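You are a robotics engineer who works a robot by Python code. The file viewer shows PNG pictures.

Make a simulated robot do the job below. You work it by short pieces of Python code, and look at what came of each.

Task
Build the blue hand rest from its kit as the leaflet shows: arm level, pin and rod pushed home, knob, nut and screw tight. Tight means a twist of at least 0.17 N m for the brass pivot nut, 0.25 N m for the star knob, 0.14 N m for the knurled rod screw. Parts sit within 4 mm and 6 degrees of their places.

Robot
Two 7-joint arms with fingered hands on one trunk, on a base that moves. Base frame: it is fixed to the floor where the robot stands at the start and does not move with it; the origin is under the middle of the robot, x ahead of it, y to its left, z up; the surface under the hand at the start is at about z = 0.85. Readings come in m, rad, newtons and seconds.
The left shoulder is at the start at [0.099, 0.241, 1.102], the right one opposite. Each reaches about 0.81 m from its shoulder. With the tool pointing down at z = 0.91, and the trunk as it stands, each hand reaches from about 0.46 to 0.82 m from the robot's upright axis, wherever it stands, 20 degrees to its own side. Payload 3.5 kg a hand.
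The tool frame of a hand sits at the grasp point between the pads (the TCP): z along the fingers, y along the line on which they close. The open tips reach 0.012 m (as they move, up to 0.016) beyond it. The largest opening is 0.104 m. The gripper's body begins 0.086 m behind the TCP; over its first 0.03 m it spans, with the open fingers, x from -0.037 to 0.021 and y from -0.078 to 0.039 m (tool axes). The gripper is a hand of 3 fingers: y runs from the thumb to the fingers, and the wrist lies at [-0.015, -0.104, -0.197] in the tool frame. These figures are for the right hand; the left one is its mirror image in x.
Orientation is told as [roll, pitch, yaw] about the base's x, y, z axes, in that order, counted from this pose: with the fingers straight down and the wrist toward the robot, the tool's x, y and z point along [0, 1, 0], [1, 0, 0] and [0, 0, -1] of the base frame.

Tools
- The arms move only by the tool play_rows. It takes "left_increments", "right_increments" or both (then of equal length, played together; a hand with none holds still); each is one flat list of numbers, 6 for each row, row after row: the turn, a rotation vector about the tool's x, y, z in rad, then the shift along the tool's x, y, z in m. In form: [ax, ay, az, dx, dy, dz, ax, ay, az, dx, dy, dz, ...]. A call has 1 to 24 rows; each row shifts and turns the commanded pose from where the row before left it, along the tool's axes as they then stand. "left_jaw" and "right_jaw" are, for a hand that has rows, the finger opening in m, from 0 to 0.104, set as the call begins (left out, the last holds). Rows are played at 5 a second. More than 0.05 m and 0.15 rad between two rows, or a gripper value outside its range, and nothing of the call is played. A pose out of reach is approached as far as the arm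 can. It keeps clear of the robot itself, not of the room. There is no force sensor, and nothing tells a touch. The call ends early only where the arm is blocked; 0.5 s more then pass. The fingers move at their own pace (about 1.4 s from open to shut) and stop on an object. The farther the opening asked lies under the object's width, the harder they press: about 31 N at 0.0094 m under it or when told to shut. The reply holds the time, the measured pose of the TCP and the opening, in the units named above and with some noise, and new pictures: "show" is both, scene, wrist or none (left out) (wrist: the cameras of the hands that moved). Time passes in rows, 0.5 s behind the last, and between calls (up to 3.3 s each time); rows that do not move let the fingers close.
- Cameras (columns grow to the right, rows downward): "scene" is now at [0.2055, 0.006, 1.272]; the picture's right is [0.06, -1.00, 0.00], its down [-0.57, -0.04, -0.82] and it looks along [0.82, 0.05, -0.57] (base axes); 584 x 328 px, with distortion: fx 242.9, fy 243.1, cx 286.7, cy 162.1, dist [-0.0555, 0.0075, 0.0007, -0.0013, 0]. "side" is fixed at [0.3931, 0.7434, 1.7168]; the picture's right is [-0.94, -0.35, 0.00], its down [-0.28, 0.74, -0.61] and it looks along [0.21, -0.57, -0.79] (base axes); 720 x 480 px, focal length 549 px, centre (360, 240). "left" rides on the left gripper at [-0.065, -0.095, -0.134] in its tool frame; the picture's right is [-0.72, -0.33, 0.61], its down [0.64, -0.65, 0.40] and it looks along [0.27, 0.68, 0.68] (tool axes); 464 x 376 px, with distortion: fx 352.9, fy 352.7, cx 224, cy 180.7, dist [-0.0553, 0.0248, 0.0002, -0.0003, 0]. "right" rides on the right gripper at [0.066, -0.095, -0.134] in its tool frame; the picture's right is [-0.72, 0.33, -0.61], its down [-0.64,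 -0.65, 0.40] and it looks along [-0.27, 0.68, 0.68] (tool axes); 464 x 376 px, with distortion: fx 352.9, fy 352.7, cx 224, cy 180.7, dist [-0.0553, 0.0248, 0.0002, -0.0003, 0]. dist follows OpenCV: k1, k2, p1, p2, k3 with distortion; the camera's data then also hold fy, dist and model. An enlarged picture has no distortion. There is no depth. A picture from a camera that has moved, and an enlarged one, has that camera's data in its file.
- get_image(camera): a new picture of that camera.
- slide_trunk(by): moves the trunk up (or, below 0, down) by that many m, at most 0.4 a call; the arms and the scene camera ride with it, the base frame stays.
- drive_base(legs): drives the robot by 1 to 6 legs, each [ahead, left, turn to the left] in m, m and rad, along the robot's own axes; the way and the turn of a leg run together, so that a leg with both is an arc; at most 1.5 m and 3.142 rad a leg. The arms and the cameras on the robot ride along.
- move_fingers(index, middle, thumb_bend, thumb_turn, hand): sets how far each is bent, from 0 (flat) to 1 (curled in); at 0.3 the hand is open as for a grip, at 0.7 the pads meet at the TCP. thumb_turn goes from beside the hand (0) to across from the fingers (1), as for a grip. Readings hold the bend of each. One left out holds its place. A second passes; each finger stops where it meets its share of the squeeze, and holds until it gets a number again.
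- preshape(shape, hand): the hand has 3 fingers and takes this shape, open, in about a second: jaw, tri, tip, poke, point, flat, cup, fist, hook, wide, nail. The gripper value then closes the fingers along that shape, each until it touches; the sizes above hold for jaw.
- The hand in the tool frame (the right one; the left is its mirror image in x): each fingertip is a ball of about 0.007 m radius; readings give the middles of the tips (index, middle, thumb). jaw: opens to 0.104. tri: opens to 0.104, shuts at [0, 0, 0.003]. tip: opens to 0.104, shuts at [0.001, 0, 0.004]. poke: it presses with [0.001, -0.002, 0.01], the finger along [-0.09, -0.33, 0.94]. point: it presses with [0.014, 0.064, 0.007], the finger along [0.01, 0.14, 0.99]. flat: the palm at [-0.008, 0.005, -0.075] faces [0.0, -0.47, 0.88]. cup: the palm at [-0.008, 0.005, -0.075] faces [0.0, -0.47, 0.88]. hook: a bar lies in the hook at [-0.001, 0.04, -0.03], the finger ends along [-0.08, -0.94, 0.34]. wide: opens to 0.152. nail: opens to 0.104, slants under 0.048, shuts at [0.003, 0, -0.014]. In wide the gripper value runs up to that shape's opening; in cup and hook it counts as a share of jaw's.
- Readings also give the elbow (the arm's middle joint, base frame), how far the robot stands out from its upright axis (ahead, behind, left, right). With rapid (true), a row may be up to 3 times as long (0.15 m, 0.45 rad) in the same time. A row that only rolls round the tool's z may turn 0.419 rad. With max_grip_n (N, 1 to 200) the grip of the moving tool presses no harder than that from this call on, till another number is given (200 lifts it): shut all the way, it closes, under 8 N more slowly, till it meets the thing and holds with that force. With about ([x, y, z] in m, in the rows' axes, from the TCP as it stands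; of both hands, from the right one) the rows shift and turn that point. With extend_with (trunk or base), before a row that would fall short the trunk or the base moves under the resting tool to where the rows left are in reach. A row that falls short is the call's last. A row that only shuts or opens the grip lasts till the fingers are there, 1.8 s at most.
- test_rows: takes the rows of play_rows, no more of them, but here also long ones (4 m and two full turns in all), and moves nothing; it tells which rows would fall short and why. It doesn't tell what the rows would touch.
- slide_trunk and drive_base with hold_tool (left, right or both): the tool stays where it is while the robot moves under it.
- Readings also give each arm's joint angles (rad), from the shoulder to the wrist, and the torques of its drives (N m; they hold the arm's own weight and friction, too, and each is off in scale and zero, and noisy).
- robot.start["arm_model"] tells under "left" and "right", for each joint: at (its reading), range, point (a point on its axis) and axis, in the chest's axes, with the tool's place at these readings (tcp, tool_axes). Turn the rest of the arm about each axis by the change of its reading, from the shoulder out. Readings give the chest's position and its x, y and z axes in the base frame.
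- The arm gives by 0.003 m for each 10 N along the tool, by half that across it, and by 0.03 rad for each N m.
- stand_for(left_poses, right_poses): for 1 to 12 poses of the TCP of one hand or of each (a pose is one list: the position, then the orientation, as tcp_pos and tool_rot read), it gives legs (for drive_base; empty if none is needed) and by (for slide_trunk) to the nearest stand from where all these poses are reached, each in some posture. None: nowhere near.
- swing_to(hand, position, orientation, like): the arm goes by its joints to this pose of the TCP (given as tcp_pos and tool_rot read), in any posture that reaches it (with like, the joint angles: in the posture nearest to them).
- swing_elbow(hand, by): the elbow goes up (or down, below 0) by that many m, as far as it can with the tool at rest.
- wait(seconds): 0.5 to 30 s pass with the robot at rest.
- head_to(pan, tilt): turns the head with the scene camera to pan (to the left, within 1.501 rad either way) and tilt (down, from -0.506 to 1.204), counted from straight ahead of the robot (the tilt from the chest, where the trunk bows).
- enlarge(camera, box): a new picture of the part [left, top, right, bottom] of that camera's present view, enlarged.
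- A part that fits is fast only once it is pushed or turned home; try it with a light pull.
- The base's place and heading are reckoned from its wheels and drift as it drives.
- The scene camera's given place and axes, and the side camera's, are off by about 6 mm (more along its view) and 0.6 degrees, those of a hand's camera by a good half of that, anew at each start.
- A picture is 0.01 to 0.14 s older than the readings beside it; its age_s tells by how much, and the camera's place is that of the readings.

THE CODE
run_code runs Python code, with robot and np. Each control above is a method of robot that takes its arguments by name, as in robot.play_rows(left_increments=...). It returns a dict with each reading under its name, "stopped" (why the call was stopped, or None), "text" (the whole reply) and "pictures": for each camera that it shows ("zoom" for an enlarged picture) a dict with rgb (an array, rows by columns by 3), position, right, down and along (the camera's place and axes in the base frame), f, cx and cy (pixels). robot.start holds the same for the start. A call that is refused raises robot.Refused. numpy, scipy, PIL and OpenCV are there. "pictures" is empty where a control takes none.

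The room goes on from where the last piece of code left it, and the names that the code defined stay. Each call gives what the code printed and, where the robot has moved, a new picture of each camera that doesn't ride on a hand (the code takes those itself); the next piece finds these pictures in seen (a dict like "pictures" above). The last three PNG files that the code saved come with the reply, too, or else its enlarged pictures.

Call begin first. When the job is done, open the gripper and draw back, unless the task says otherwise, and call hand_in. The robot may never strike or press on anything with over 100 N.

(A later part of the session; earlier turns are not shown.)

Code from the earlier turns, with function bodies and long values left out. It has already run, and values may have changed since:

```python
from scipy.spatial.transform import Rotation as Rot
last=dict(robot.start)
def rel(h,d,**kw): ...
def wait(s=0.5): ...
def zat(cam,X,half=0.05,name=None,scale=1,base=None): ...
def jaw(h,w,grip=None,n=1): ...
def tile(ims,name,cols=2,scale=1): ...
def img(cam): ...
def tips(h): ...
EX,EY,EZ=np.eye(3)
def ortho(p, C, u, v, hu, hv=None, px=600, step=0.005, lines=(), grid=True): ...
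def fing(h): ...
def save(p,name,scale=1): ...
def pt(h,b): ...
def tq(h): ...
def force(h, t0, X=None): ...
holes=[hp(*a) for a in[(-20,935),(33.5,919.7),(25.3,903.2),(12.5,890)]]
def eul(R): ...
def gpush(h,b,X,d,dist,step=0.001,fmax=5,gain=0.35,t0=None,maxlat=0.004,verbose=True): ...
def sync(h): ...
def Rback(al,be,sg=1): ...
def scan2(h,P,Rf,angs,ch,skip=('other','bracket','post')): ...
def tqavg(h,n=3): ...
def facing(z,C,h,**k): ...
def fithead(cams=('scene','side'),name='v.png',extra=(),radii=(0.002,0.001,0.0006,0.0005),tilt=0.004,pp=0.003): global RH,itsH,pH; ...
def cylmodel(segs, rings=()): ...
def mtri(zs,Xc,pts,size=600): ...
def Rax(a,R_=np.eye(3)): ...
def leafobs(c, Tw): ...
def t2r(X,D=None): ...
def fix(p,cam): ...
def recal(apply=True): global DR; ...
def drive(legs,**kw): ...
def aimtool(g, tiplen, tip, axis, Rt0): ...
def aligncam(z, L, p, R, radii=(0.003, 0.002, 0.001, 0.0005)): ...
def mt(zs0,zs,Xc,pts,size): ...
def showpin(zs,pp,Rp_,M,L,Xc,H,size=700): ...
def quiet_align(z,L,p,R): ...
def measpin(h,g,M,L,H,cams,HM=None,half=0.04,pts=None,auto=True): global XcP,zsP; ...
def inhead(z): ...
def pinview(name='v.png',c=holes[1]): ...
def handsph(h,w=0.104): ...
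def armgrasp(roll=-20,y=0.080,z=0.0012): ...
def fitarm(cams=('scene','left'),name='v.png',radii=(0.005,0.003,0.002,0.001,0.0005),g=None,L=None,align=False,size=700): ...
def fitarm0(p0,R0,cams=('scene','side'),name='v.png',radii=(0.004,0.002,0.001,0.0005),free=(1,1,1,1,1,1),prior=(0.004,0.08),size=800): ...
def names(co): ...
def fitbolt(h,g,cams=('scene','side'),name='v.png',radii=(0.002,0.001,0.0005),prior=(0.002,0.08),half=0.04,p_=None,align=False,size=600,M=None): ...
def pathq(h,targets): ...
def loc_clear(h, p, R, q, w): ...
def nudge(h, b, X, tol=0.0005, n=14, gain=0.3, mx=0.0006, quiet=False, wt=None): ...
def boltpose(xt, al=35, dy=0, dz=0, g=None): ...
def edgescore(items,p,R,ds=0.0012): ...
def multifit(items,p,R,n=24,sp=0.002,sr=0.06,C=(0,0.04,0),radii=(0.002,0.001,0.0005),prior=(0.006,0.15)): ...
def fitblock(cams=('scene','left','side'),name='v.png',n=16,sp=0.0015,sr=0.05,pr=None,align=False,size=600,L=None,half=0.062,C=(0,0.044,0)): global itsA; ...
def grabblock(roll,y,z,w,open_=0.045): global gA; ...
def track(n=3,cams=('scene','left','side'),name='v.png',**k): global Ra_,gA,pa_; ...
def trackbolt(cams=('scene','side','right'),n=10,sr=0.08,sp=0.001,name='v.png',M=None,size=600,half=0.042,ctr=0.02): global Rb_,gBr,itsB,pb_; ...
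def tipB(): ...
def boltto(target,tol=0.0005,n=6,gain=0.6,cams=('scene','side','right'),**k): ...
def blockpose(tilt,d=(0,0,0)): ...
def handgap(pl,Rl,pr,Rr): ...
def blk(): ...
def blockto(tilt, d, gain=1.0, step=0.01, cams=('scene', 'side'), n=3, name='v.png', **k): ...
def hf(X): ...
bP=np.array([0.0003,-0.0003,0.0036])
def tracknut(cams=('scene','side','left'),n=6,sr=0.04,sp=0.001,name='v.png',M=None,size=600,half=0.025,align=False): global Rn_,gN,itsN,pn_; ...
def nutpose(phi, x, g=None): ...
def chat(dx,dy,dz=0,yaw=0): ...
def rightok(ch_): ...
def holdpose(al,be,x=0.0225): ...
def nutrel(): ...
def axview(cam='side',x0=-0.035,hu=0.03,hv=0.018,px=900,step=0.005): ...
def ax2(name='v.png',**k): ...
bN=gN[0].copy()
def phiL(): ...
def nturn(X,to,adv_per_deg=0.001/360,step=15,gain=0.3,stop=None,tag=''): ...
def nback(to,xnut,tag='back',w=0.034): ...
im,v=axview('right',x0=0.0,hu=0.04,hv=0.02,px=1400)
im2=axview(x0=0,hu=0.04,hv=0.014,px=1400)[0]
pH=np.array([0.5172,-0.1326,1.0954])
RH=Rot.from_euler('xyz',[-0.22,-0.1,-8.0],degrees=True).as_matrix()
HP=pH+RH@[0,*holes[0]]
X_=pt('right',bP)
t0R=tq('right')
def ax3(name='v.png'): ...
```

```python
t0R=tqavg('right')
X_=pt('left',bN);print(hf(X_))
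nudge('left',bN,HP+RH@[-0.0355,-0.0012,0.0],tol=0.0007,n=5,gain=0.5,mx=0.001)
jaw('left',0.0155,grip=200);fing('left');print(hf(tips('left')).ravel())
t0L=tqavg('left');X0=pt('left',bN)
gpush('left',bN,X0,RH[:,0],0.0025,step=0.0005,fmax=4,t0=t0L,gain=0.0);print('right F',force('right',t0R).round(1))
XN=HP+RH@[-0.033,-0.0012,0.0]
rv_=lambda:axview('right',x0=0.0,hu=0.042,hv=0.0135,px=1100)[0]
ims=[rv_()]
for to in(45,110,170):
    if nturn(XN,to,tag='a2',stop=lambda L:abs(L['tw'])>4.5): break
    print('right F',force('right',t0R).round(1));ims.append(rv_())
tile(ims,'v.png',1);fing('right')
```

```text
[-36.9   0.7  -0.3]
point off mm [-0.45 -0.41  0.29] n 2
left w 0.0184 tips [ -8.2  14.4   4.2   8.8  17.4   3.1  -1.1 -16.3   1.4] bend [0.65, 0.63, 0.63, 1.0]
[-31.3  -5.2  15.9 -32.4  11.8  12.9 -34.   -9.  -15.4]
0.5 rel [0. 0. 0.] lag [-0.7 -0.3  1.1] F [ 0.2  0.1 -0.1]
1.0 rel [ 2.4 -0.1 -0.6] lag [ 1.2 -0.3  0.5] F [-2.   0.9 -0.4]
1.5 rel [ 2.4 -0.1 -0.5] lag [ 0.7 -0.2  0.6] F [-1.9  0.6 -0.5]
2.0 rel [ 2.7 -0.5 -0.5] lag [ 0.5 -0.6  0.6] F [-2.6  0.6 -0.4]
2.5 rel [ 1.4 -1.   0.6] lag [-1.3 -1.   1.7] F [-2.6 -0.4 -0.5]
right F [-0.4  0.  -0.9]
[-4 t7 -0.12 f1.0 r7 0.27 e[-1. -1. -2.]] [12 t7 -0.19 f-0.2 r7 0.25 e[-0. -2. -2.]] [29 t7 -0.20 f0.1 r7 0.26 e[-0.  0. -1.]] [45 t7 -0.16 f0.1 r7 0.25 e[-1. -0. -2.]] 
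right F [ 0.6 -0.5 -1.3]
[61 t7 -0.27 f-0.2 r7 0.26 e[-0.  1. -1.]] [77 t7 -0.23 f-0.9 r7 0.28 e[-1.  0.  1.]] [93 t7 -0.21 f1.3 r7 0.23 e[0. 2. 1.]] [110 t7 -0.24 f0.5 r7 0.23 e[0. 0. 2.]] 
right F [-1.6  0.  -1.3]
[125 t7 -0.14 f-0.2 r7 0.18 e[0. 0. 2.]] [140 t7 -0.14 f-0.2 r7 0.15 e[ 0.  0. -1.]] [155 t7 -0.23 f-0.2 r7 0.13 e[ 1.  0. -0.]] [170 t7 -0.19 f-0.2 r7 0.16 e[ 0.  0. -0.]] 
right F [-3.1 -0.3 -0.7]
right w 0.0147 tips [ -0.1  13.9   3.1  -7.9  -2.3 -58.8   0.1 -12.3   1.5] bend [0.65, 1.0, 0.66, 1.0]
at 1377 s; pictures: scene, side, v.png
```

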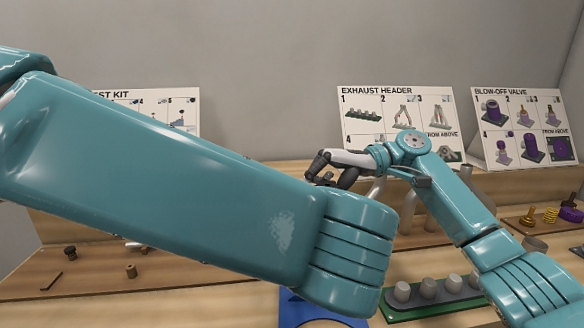

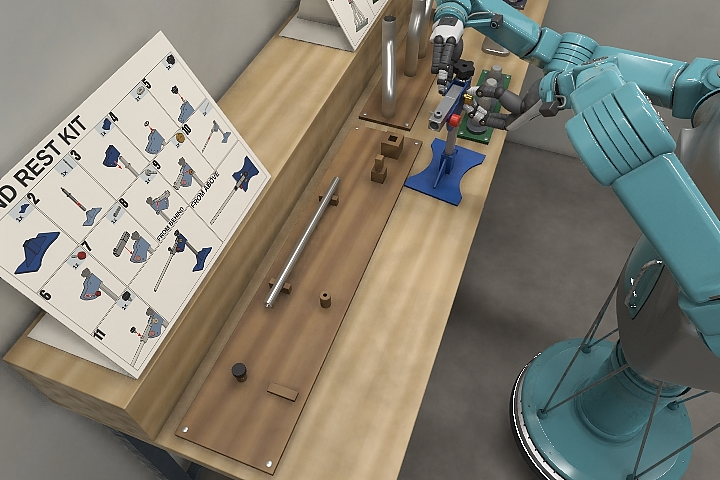

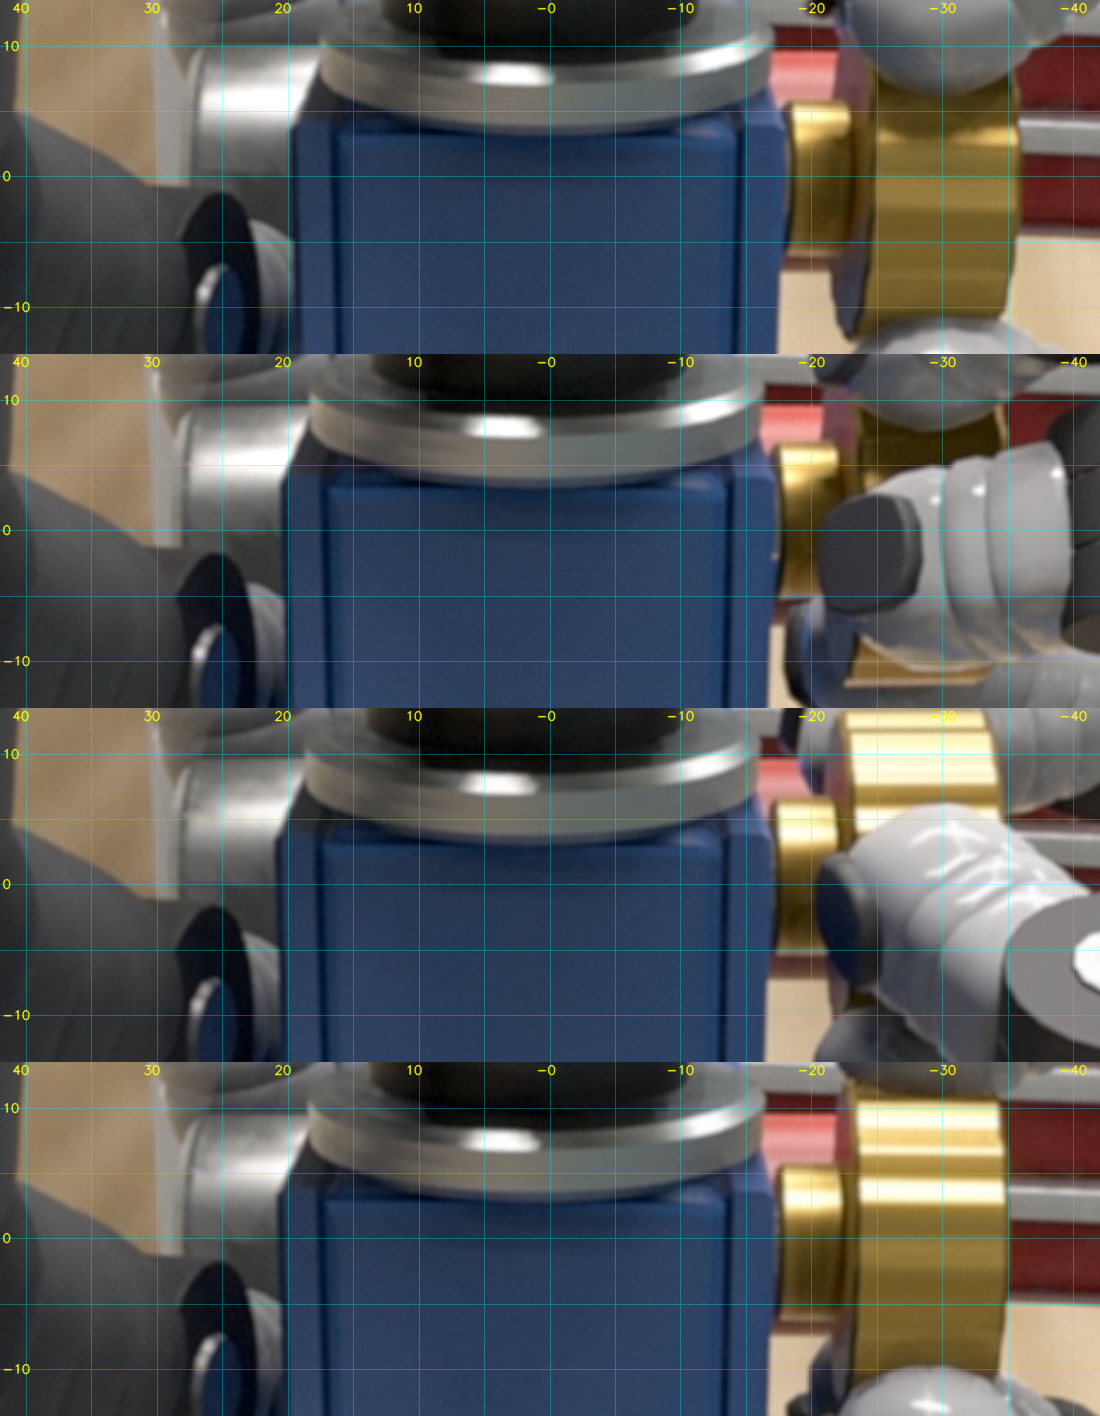

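```python
rv_=lambda:axview('right',x0=-0.003,hu=0.036,hv=0.0115,px=1440,step=0.002)[0]
ims=[rv_()];t0L=tqavg('left');t0R=tqavg('right');X0=pt('left',bN)
gpush('left',bN,X0,-RH[:,0],0.004,step=0.001,fmax=7,t0=t0L,gain=0.0);wait(0.5);print('right F',force('right',t0R).round(1))
ims.append(rv_());tile(ims,'v.png',1)
```

```text
1.0 rel [-0.7 -0.5  0.5] lag [ 0.8  0.1 -0. ] F [ 0.6 -0.3 -0.3]
2.0 rel [-2.  -0.1  1.6] lag [0.5 0.4 1.1] F [ 2.1 -0.5 -1.3]
3.0 rel [-1.6  0.1  0.7] lag [1.9 0.4 0.2] F [ 4.1 -0.5 -1.6]
4.0 rel [-2.   0.6  0.6] lag [2.5 0.8 0.1] F [ 5.3 -1.  -1.8]
right F [-3.1  0.   0.1]
at 1384 s; pictures: scene, side, v.png
```

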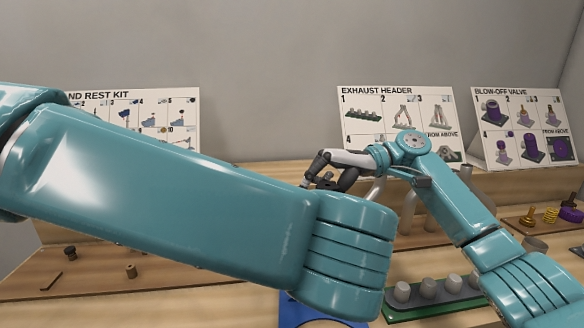

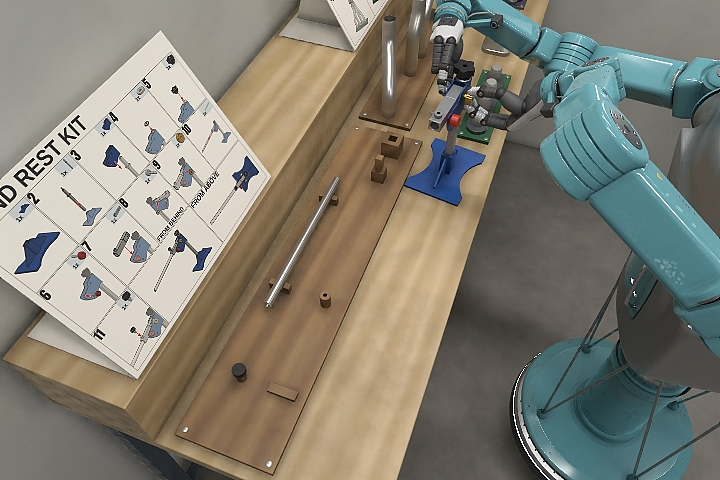

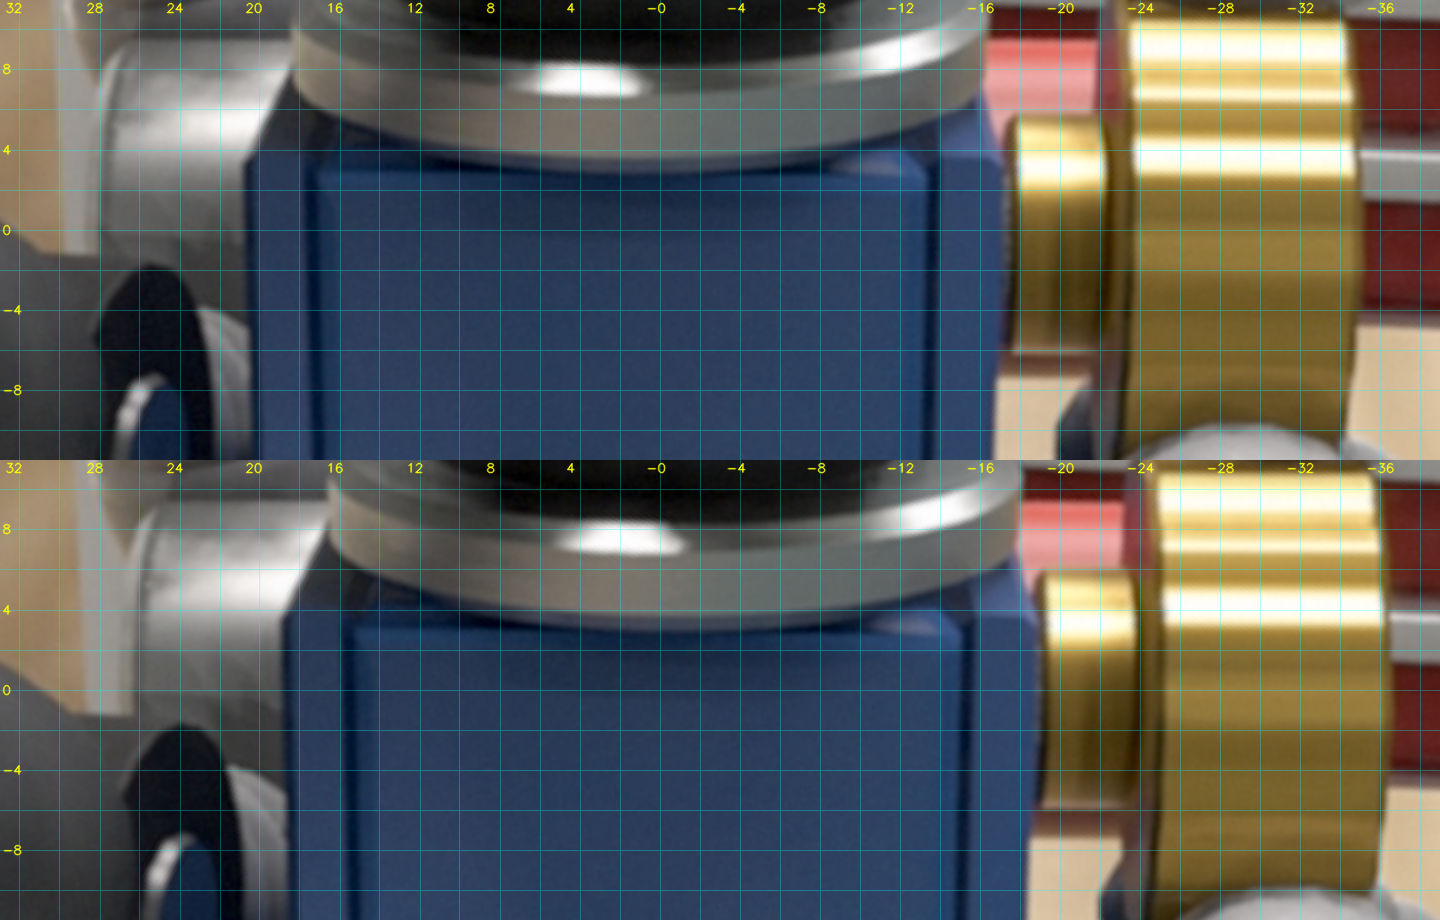

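```python
rel('left',RH@[0.0028,0,0],quiet=True,extra=1)
def nutlen():
    C=HP+RH@[-0.003,0,0];z=inhead(zat('right',C,0.036));z=dict(z);z['position']=z['position']-[0,*holes[0]]
    d=-z['position'].copy();d[0]=0;d/=np.linalg.norm(d);v=np.cross(-EX,d);v*=np.sign(v[2])
    im=ortho(z,[-0.003,0,0],-EX,v,0.038,hv=0.012,px=1520,grid=False).astype(float);x=35-np.arange(1520)*0.05
    row=im[190:230].mean(0);blue=(row[:,2]>row[:,0]*1.35);ib=np.where(blue&(x<10)&(x>-24))[0].max()
    gold=(row[:,0]>row[:,2]*1.5)&(row[:,1]>row[:,0]*0.62)&(x<-20);ig=np.where(gold)[0].max() if gold.any() else 0
    return round(x[ib]-x[ig],2),im.astype(np.uint8)
def cycle(xnut,tag,w=0.0155,frm=-20,to=170,stop=None):
    global XN
    if not nback(frm,xnut): return True
    jaw('left',w,grip=200);XN=HP+RH@[xnut,-0.0012,0.0]
    r=nturn(XN,to,tag=tag,stop=stop or (lambda L:abs(L['tw'])>3.5 or abs(L['tl'][6]+0.15)>0.25))
    L_,im=nutlen();print('== nut face to plate (seen)',L_,'right F',force('right',t0R).round(1));fing('right');CIM.append(im);return r
CIM=[];L_,im=nutlen();CIM.append(im);print(L_)
for k_,xn in enumerate((-0.0345,-0.034)):
    if cycle(xn,'a%d'%(3+k_)): break
tile(CIM,'v.png',1)
```

```text
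18.1
point off mm [0.4  0.61 0.1 ] n 1
phi -19.887898839351074 [0.2888, 0.1772, 0.9213] [-29.7  -1.9  24.7 -29.5  15.3  18.6 -30.8  -8.9 -24.6]
[-5 t7 -0.07 f0.4 r7 0.13 e[-0. -1.  0.]] [9 t7 0.00 f0.3 r7 0.11 e[ 1. -1. -0.]] [24 t7 0.01 f0.2 r7 0.11 e[ 1. -0. -1.]] [39 t7 -0.09 f-0.5 r7 0.10 e[-0.  0. -1.]] [53 t7 -0.11 f-0.5 r7 0.09 e[-0.  0. -1.]] [68 t7 -0.12 f-0.5 r7 0.06 e[ 0. -1. -1.]] [82 t7 -0.23 f-0.7 r7 0.15 e[ 0. -0. -1.]] [97 t7 -0.27 f-0.3 r7 0.10 e[1. 2. 1.]] [111 t7 -0.16 f-1.1 r7 0.16 e[ 0. -0.  1.]] [126 t7 -0.19 f-1.2 r7 0.14 e[ 1. -1.  0.]] [141 t7 -0.21 f-1.3 r7 0.16 e[1. 0. 1.]] [155 t7 -0.17 f-0.8 r7 0.10 e[-1. -1.  1.]] [170 t7 -0.12 f-0.6 r7 0.13 e[ 0.  0. -1.]] 
== nut face to plate (seen) 18.1 right F [-1.2  0.1  0.4]
right w 0.0147 tips [  0.4  14.4   3.2  -7.9  -2.3 -58.8  -0.1 -13.3   3. ] bend [0.65, 1.0, 0.66, 1.0]
point off mm [-0.49 -0.22 -0.5 ] n 0
phi -19.772789071939314 [0.2945, 0.1822, 0.9313] [-29.7  -2.9  23.9 -30.5  13.8  18.  -30.9 -10.1 -25.2]
[-5 t7 -0.07 f0.1 r7 0.18 e[-1. -0.  1.]] [9 t7 0.01 f-1.2 r7 0.16 e[-2. -1.  0.]] [24 t7 0.00 f-1.8 r7 0.14 e[-1. -0. -1.]] [38 t7 -0.11 f-1.8 r7 0.14 e[-2.  0.  0.]] [53 t7 -0.08 f-0.5 r7 0.14 e[-2.  0. -0.]] [67 t7 -0.13 f-0.5 r7 0.18 e[-2.  0. -0.]] [82 t7 -0.14 f-0.7 r7 0.17 e[-2.  0. -1.]] [97 t7 -0.15 f-1.2 r7 0.18 e[-3.  1. -1.]] [111 t7 -0.11 f-3.0 r7 0.12 e[-1.  1.  0.]] [126 t7 -0.15 f-2.3 r7 0.15 e[-0.  1.  0.]] [140 t7 -0.17 f-2.7 r7 0.14 e[-1.  1.  1.]] [155 t7 -0.20 f-2.7 r7 0.12 e[-2. -2.  1.]] [170 t7 -0.16 f-2.7 r7 0.12 e[-2. -1.  0.]] 
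== nut face to plate (seen) 19.15 right F [-0.8  0.7  0.2]
right w 0.0137 tips [ -0.1  14.1   3.2  -7.9  -2.3 -58.8  -0.1 -12.9   2.7] bend [0.65, 1.0, 0.66, 1.0]
at 1429 s; pictures: scene, side, v.png
```

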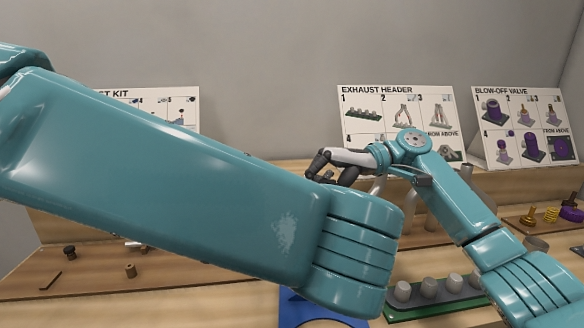

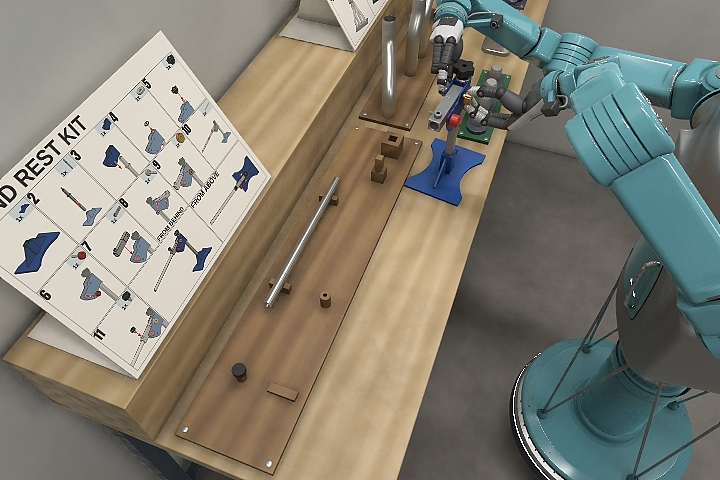

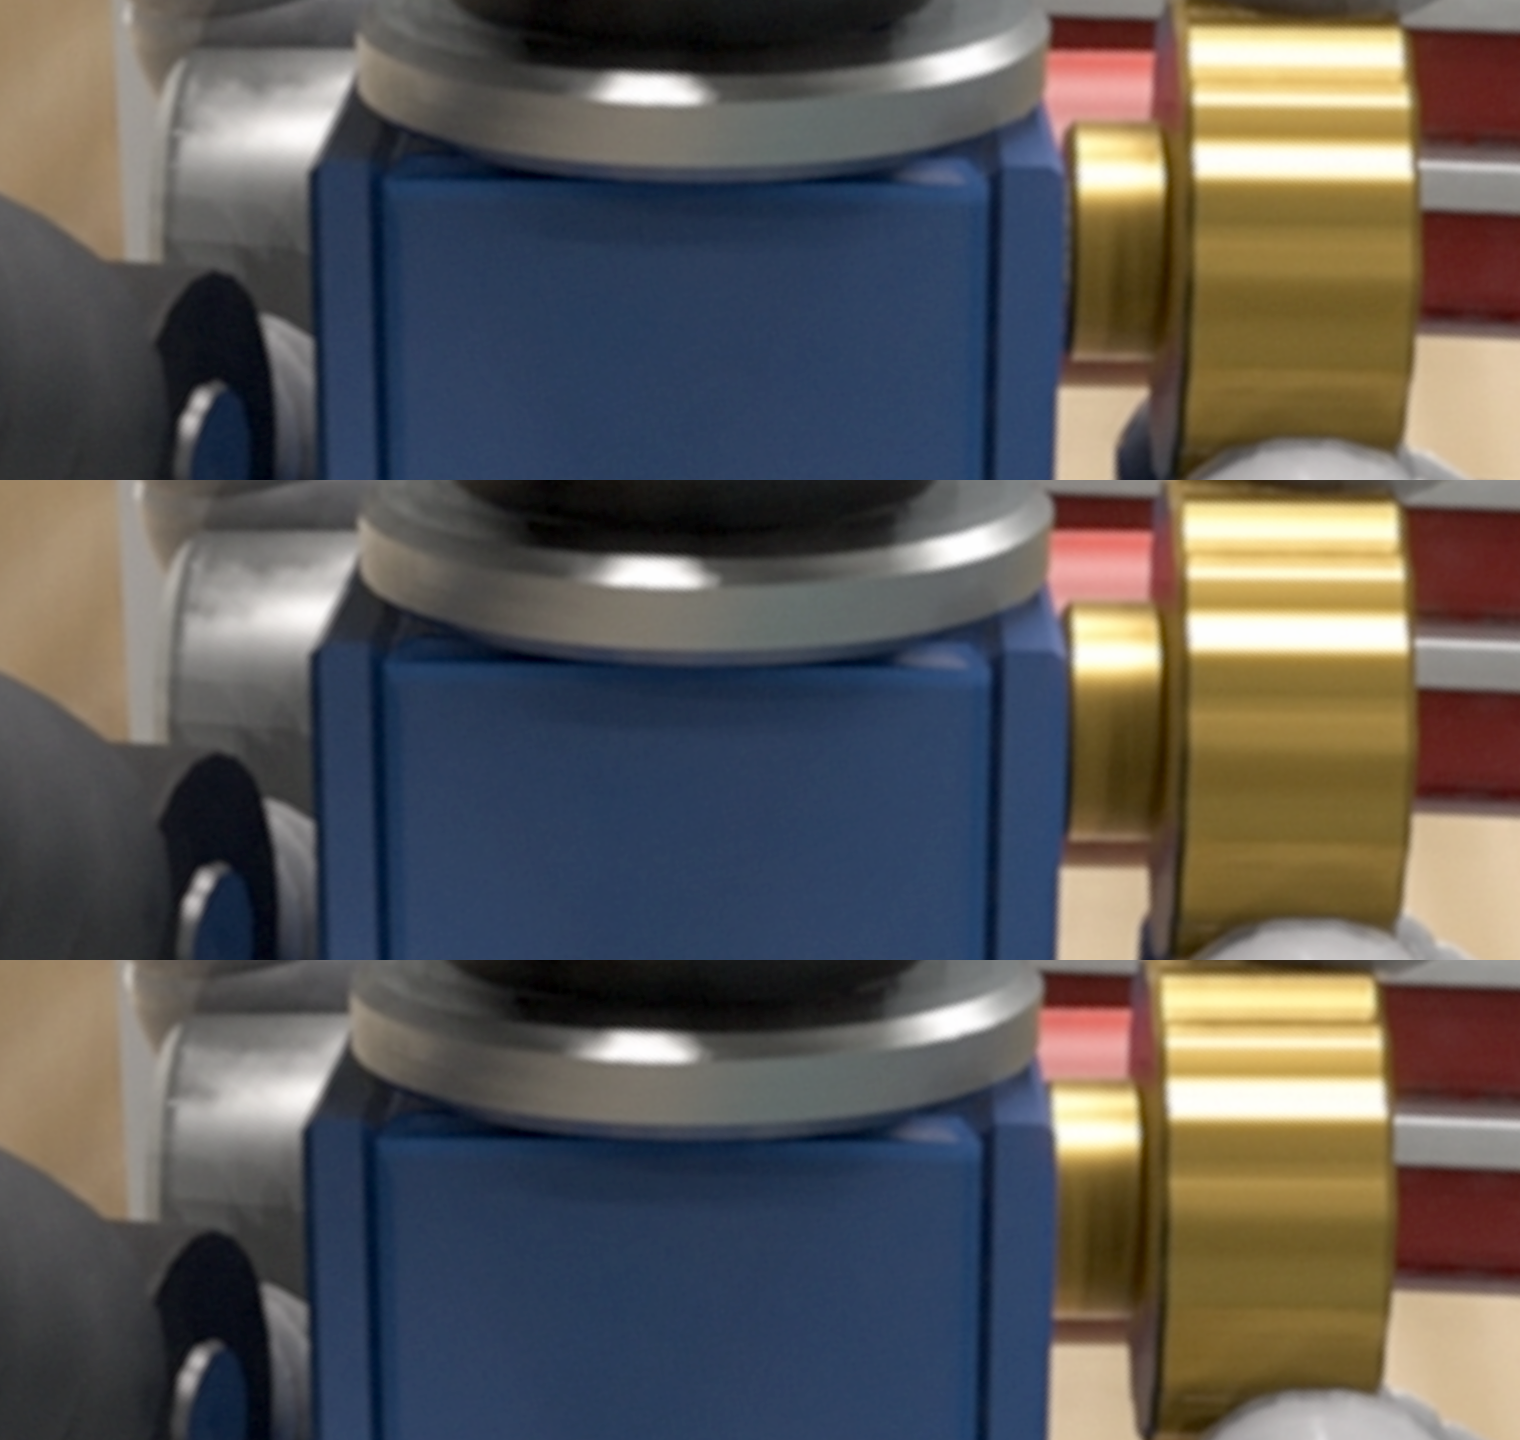

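```python
CIM=[]
for k_,xn in enumerate((-0.0335,-0.033,-0.0325)):
    if cycle(xn,'a%d'%(5+k_),stop=lambda L:abs(L['tw'])>4 or abs(L['tl'][6]+0.13)>0.25): break
tile(CIM,'v.png',1)
```

```text
point off mm [-0.39  0.45 -0.4 ] n 3
phi -19.94519011933255 [0.2943, 0.1829, 0.9324] [-28.6  -2.6  24.8 -29.1  14.2  19.3 -30.7 -10.2 -25. ]
[-5 t7 -0.02 f0.9 r7 0.11 e[-0. -0. -0.]] [9 t7 0.04 f0.0 r7 0.11 e[ 1. -0. -1.]] [24 t7 -0.02 f0.2 r7 0.12 e[ 0. -0. -1.]] [38 t7 0.02 f-0.4 r7 0.13 e[-0. -0. -1.]] [53 t7 -0.07 f0.0 r7 0.13 e[ 1. -0.  2.]] [68 t7 -0.10 f2.2 r7 0.12 e[1. 0. 2.]] [82 t7 -0.11 f0.2 r7 0.14 e[-0. -1. -0.]] [97 t7 -0.13 f0.0 r7 0.14 e[-1. -0. -0.]] [112 t7 -0.09 f-1.4 r7 0.14 e[-0. -0. -1.]] [126 t7 -0.16 f0.0 r7 0.14 e[ 0.  2. -1.]] [141 t7 -0.20 f0.1 r7 0.14 e[-1.  1. -0.]] [155 t7 -0.15 f0.1 r7 0.12 e[-1.  1.  0.]] [170 t7 -0.16 f0.7 r7 0.16 e[-1.  2.  0.]] 
== nut face to plate (seen) 17.3 right F [-0.1  0.   0.5]
right w 0.0142 tips [  2.3  13.6   3.5  -7.9  -2.3 -58.8   0.5 -11.8   2.7] bend [0.64, 1.0, 0.66, 1.0]
point off mm [-0.58 -0.08 -0.19] n 1
phi -19.94337393784595 [0.2974, 0.1788, 0.9315] [-29.1  -2.   25.1 -29.2  14.7  18.4 -30.  -11.  -24.9]
[-5 t7 0.04 f-0.2 r7 0.13 e[ 0. -0. -0.]] [9 t7 0.01 f-1.6 r7 0.15 e[ 0. -0. -0.]] [24 t7 -0.04 f-1.6 r7 0.10 e[ 0.  1. -1.]] [38 t7 -0.07 f-1.0 r7 0.09 e[ 0.  1. -0.]] [53 t7 -0.09 f-1.0 r7 0.12 e[-0.  1. -1.]] [68 t7 -0.06 f-1.0 r7 0.18 e[-1.  0. -0.]] [83 t7 -0.08 f-1.3 r7 0.13 e[ 1.  0. -0.]] [97 t7 -0.14 f-2.0 r7 0.11 e[1. 0. 0.]] [112 t7 -0.21 f-1.4 r7 0.16 e[ 1. -0. -1.]] [126 t7 -0.15 f-1.4 r7 0.14 e[ 0.  0. -1.]] [141 t7 -0.16 f-1.3 r7 0.10 e[0. 0. 1.]] [155 t7 -0.10 f-1.1 r7 0.16 e[-0.  1. -1.]] [170 t7 -0.10 f-1.2 r7 0.13 e[ 1. -1. -1.]] 
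== nut face to plate (seen) 17.55 right F [-1.3 -0.5  0.7]
right w 0.0141 tips [  0.9  14.    3.6  -7.9  -2.3 -58.8   0.7 -12.4   3. ] bend [0.65, 1.0, 0.66, 1.0]
point off mm [-0.39 -0.52  0.91] n 3
phi -19.6028936645797 [0.2994, 0.1809, 0.9301] [-28.6  -1.7  24.9 -28.3  13.8  19.6 -29.2 -10.9 -23.1]
[-5 t7 -0.06 f0.0 r7 0.13 e[-1.  0. -1.]] [10 t7 -0.03 f0.9 r7 0.17 e[-1.  0. -1.]] [24 t7 -0.08 f-1.0 r7 0.18 e[-1. -0. -1.]] [39 t7 -0.03 f-1.0 r7 0.18 e[-1. -0.  0.]] [53 t7 -0.10 f-1.0 r7 0.11 e[-0.  0. -0.]] [68 t7 -0.14 f-1.5 r7 0.18 e[-1. -1.  0.]] [82 t7 -0.18 f-1.5 r7 0.14 e[-0. -0.  0.]] [97 t7 -0.10 f-0.4 r7 0.18 e[-0.  0. -1.]] [112 t7 -0.10 f-0.8 r7 0.12 e[-1.  0. -0.]] [126 t7 -0.17 f-0.8 r7 0.10 e[-0. -1. -0.]] [141 t7 -0.23 f-1.4 r7 0.16 e[-0.  0. -0.]] [155 t7 -0.14 f-1.4 r7 0.15 e[-2.  0. -1.]] [170 t7 -0.13 f-1.4 r7 0.18 e[-2.  0. -1.]] 
== nut face to plate (seen) 15.6 right F [2.7 1.2 1. ]
right w 0.014 tips [  3.9  13.6   3.8  -7.9  -2.3 -58.8   1.7 -12.7   2.6] bend [0.65, 1.0, 0.66, 1.0]
at 1499 s; pictures: scene, side, v.png
```

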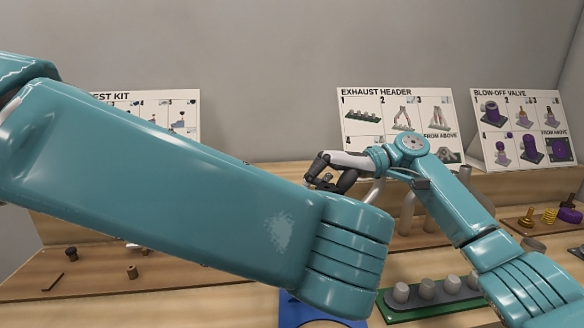

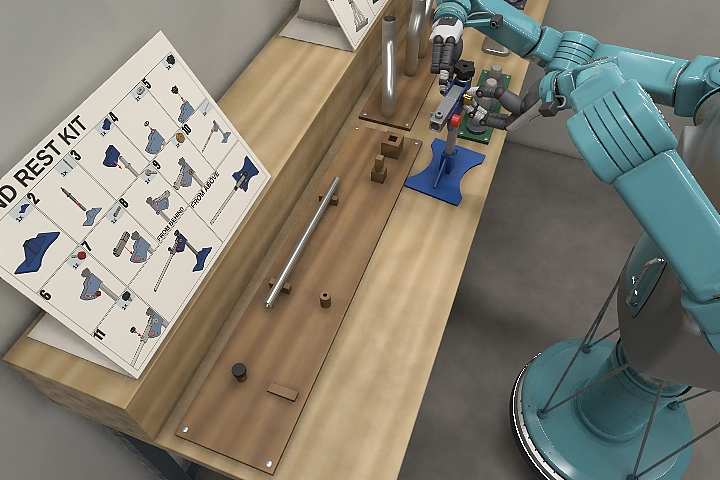

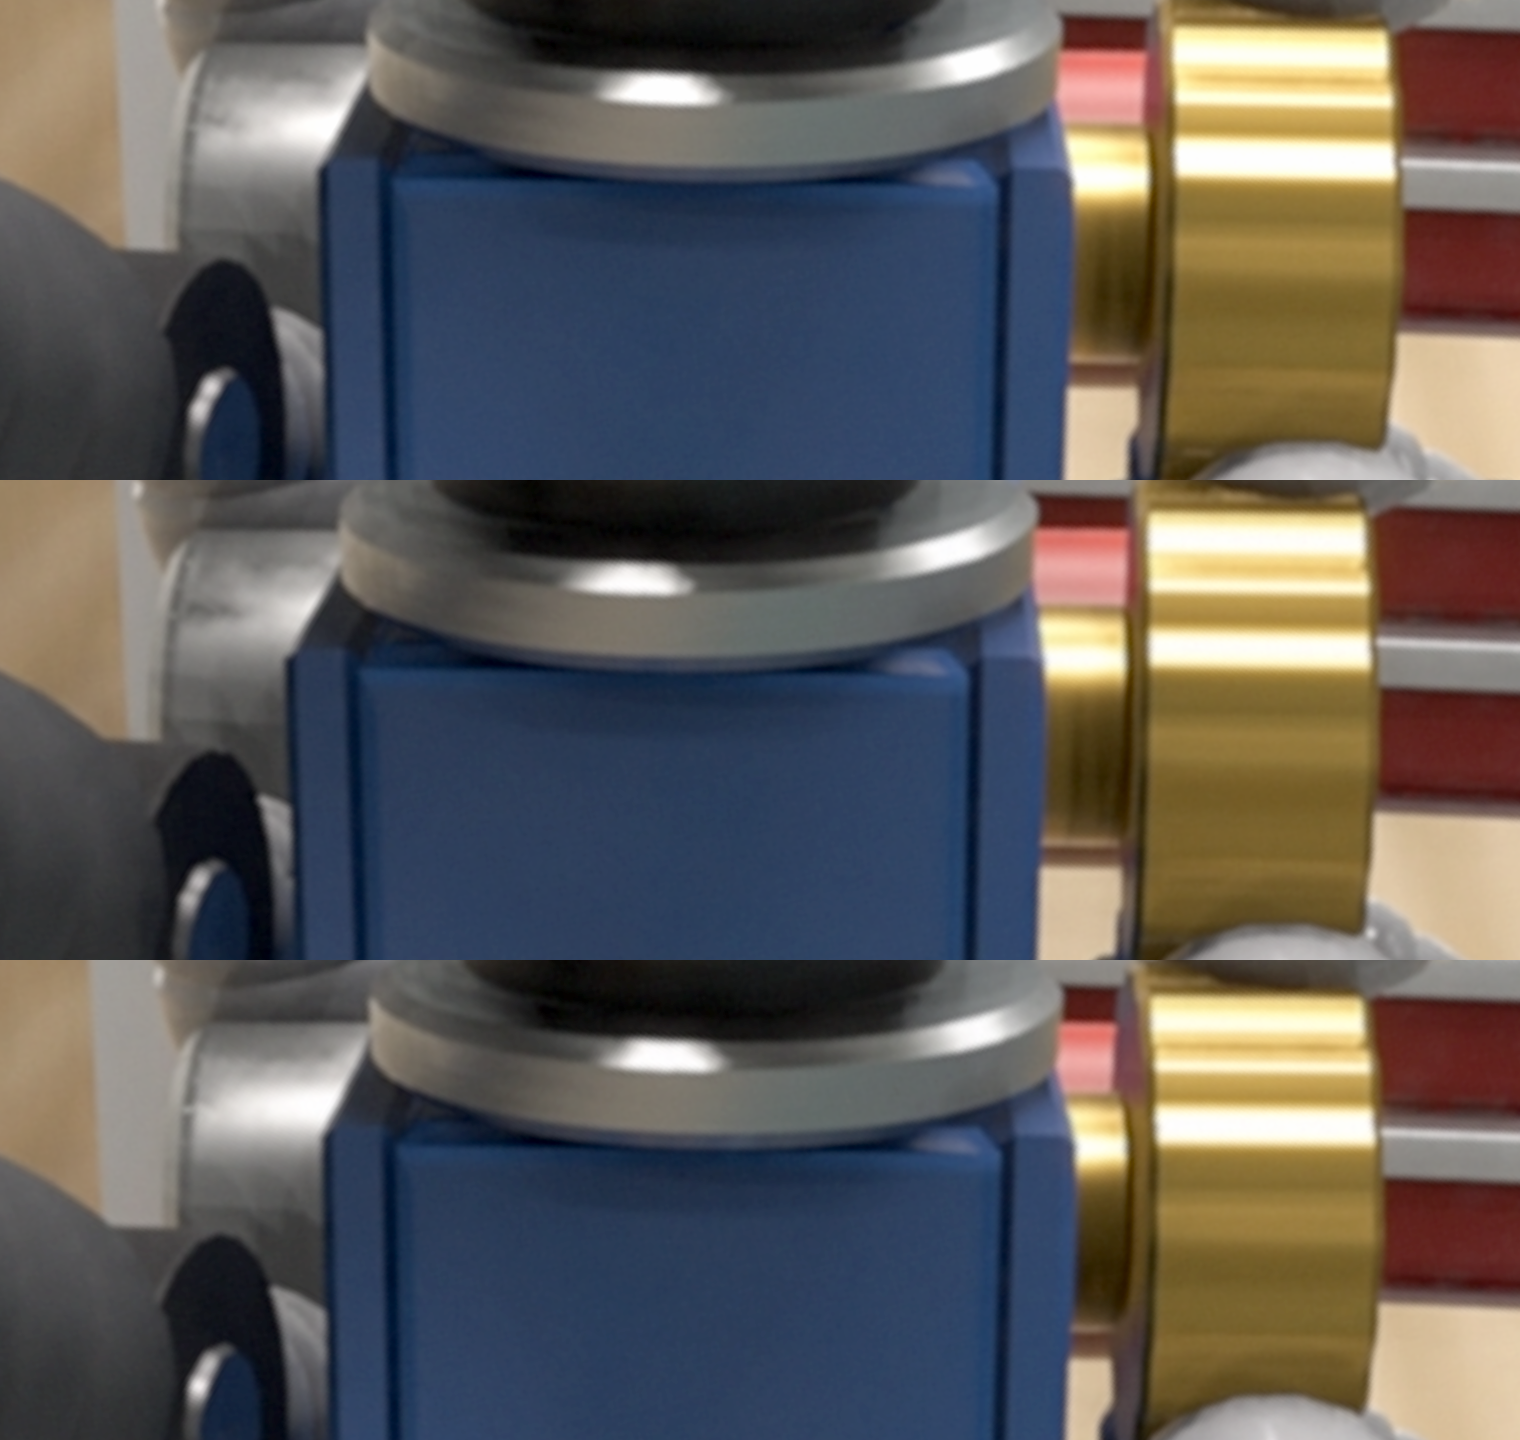

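```python
print(hf(tips('right')).ravel(),hf(pt('right',bP)),last['chest position'])
rel('right',RH@[-0.0012,0,0],quiet=True,extra=2);fing('right')
ax3('w.png');CIM=[]
cycle(-0.032,'a8',stop=lambda L:abs(L['tw'])>4 or abs(L['tl'][6]+0.13)>0.25)
ax3('v.png')
```

```text
[ 19.2   9.    7.4  46.5 -41.3  39.5  21.7 -10.9  -9.8] [22.8 -0.8 -2.5] [0.032, -0.0003, 1.1149]
right w 0.014 tips [  3.9  13.6   3.8  -7.9  -2.3 -58.8   1.7 -12.7   2.6] bend [0.65, 1.0, 0.66, 1.0]
point off mm [ 0.13 -0.35  0.31] n 1
phi -19.941793386699015 [0.2919, 0.1824, 0.9401] [-27.2  -1.5  25.6 -27.5  14.2  19.9 -28.6 -10.4 -22.7]
[-5 t7 0.03 f-0.4 r7 0.34 e[ 0. -1.  1.]] [9 t7 -0.03 f1.6 r7 0.32 e[-0.  0.  1.]] [24 t7 -0.01 f2.0 r7 0.30 e[-0.  0.  1.]] [38 t7 -0.09 f-0.6 r7 0.34 e[ 0. -1.  0.]] [53 t7 -0.01 f-0.6 r7 0.33 e[-0. -1. -0.]] [68 t7 -0.16 f-0.6 r7 0.33 e[-0. -1.  0.]] [82 t7 -0.14 f-0.6 r7 0.30 e[ 1. -0. -2.]] [97 t7 -0.14 f-0.6 r7 0.28 e[-0.  2. -0.]] [111 t7 -0.24 f-0.4 r7 0.27 e[1. 1. 1.]] [126 t7 -0.27 f-0.0 r7 0.29 e[1. 1. 1.]] [141 t7 -0.22 f0.5 r7 0.30 e[0. 1. 1.]] [156 t7 -0.16 f0.1 r7 0.31 e[0. 1. 1.]] [170 t7 -0.13 f-0.3 r7 0.29 e[-0. -1.  1.]] 
== nut face to plate (seen) 15.25 right F [4.7 0.8 1.4]
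right w 0.0144 tips [  5.1  14.3   3.5  -7.9  -2.3 -58.8   5.3 -13.2   2.4] bend [0.65, 1.0, 0.66, 0.99]
at 1524 s; pictures: scene, side, w.png, v.png
```

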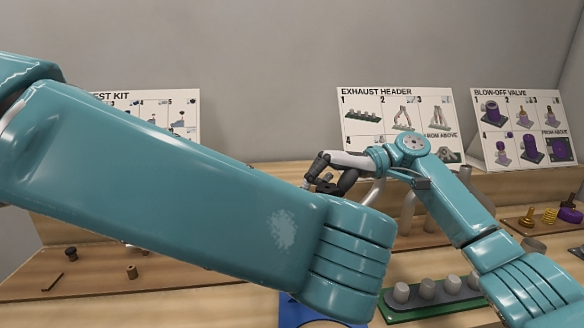

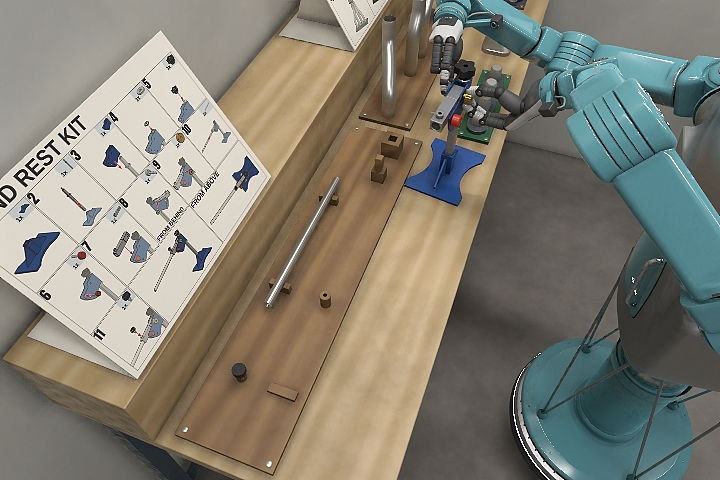

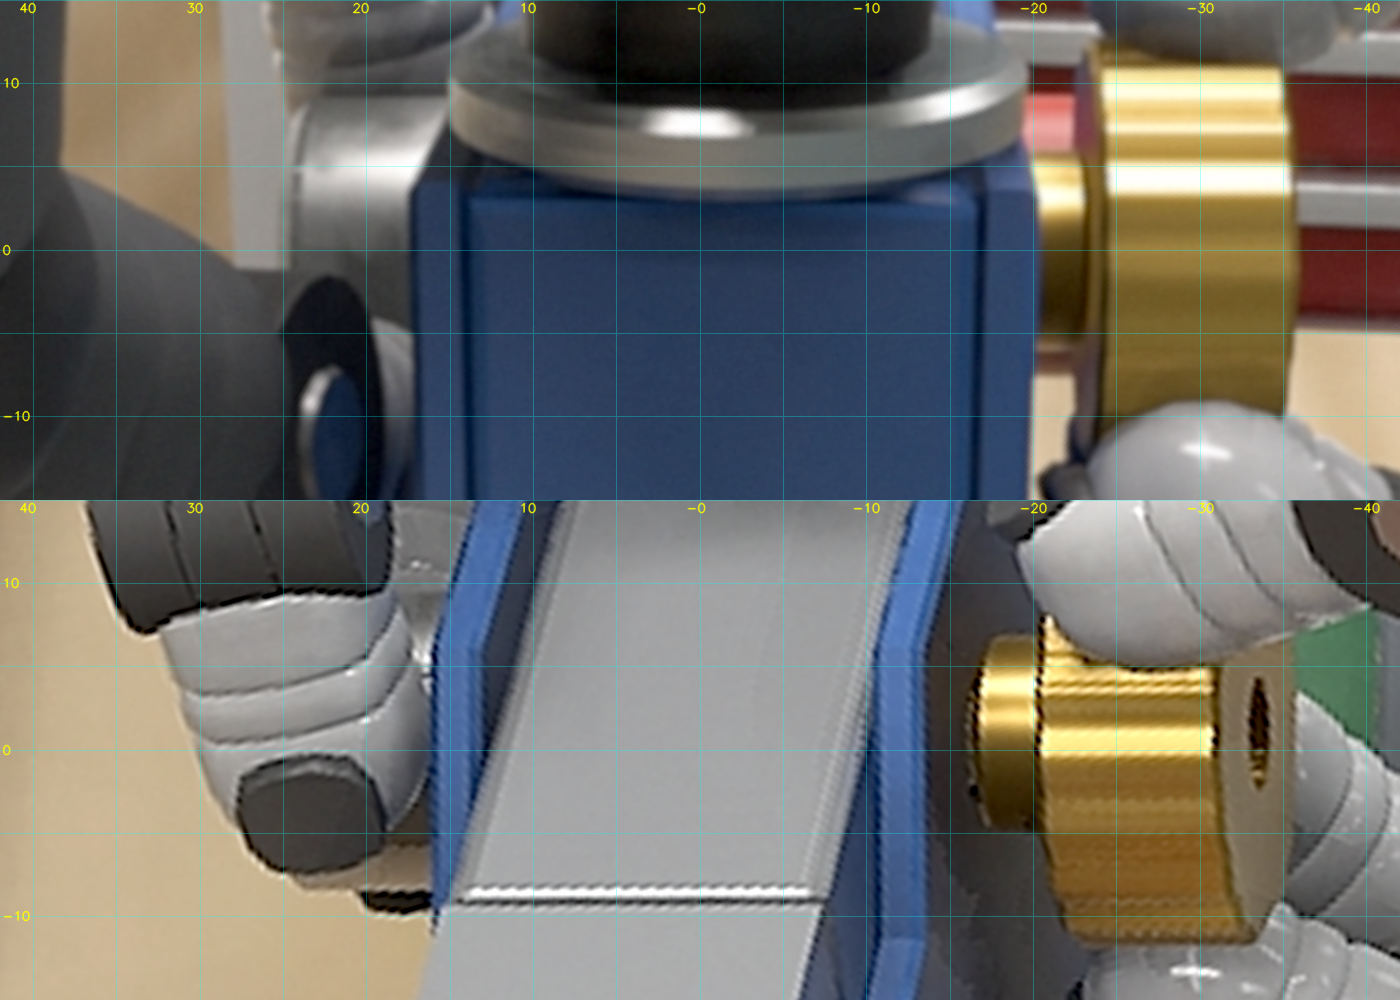

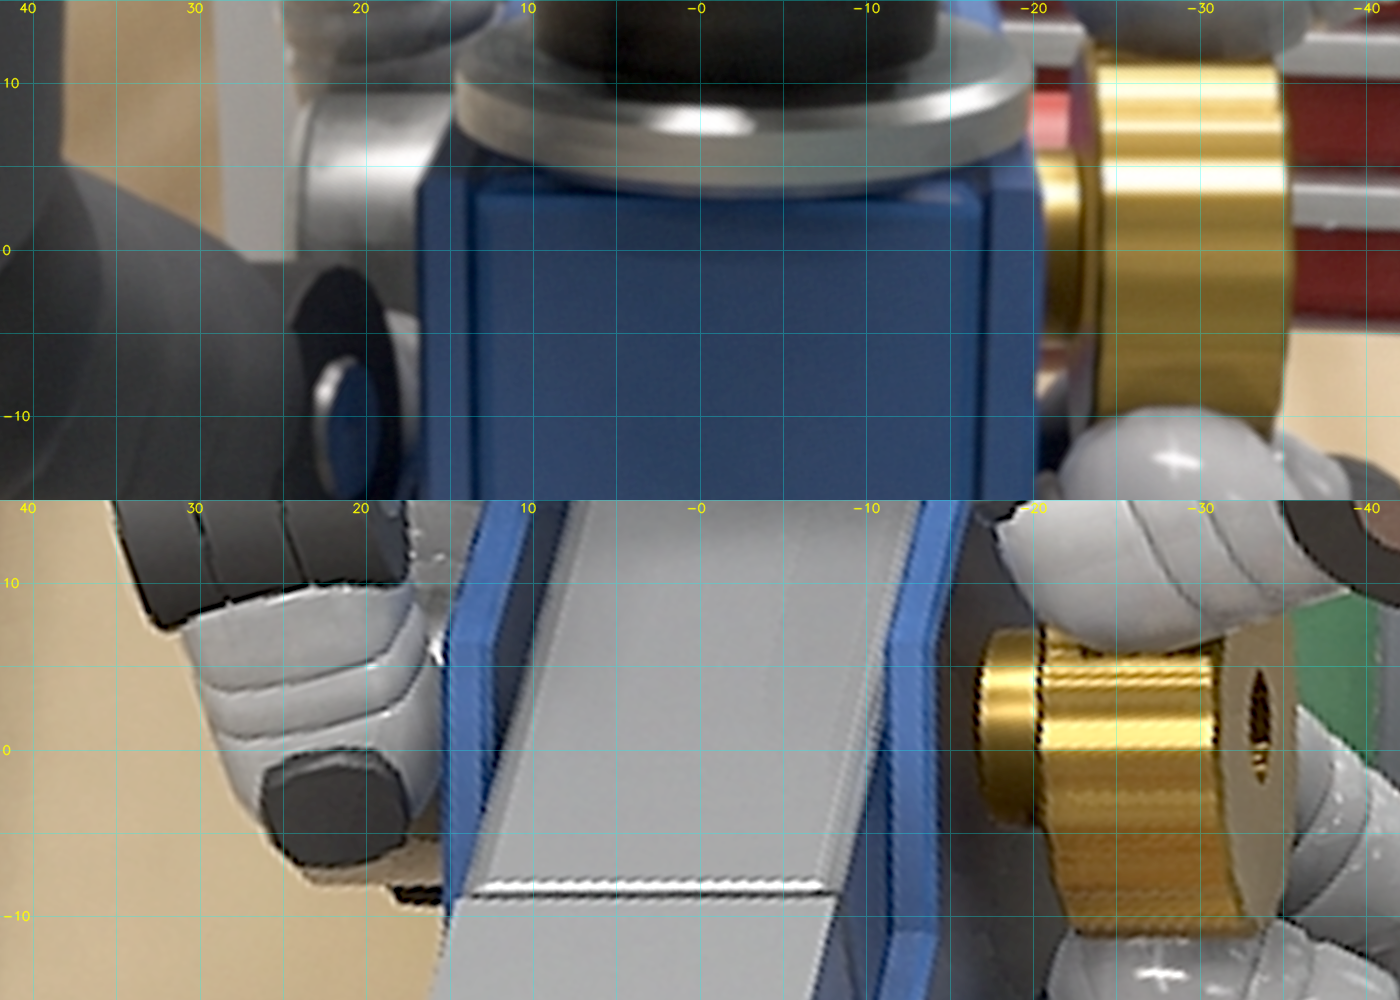

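```python
jaw('left',0.034,grip=200);jaw('right',0.028,grip=200);wait(0.5);sync('left');sync('right')
rel('right',RH@[0.002,0,0],quiet=True)
nback(-20,-0.033)
fithead(name='w.png',pp=0.003,tilt=0.002,radii=(0.003,0.002,0.001,0.0005));HP=pH+RH@[0,*holes[0]]
print(hf(tips('right')).ravel());ax3()
```

```text
point off mm [-0.19 -0.88  0.2 ] n 3
phi -20.231646536709757 [0.2891, 0.1816, 0.9362] [-28.2  -3.   24.8 -28.6  14.2  18.9 -30.8 -11.4 -24. ]
head [ 0.5193 -0.1339  1.0932] [-0.22 -0.58 -6.38] (296, 0.12)
[ 21.4  15.9  14.4  42.5 -35.3  33.4  20.6 -17.5 -14. ]
at 1540 s; pictures: scene, side, w.png, v.png
```

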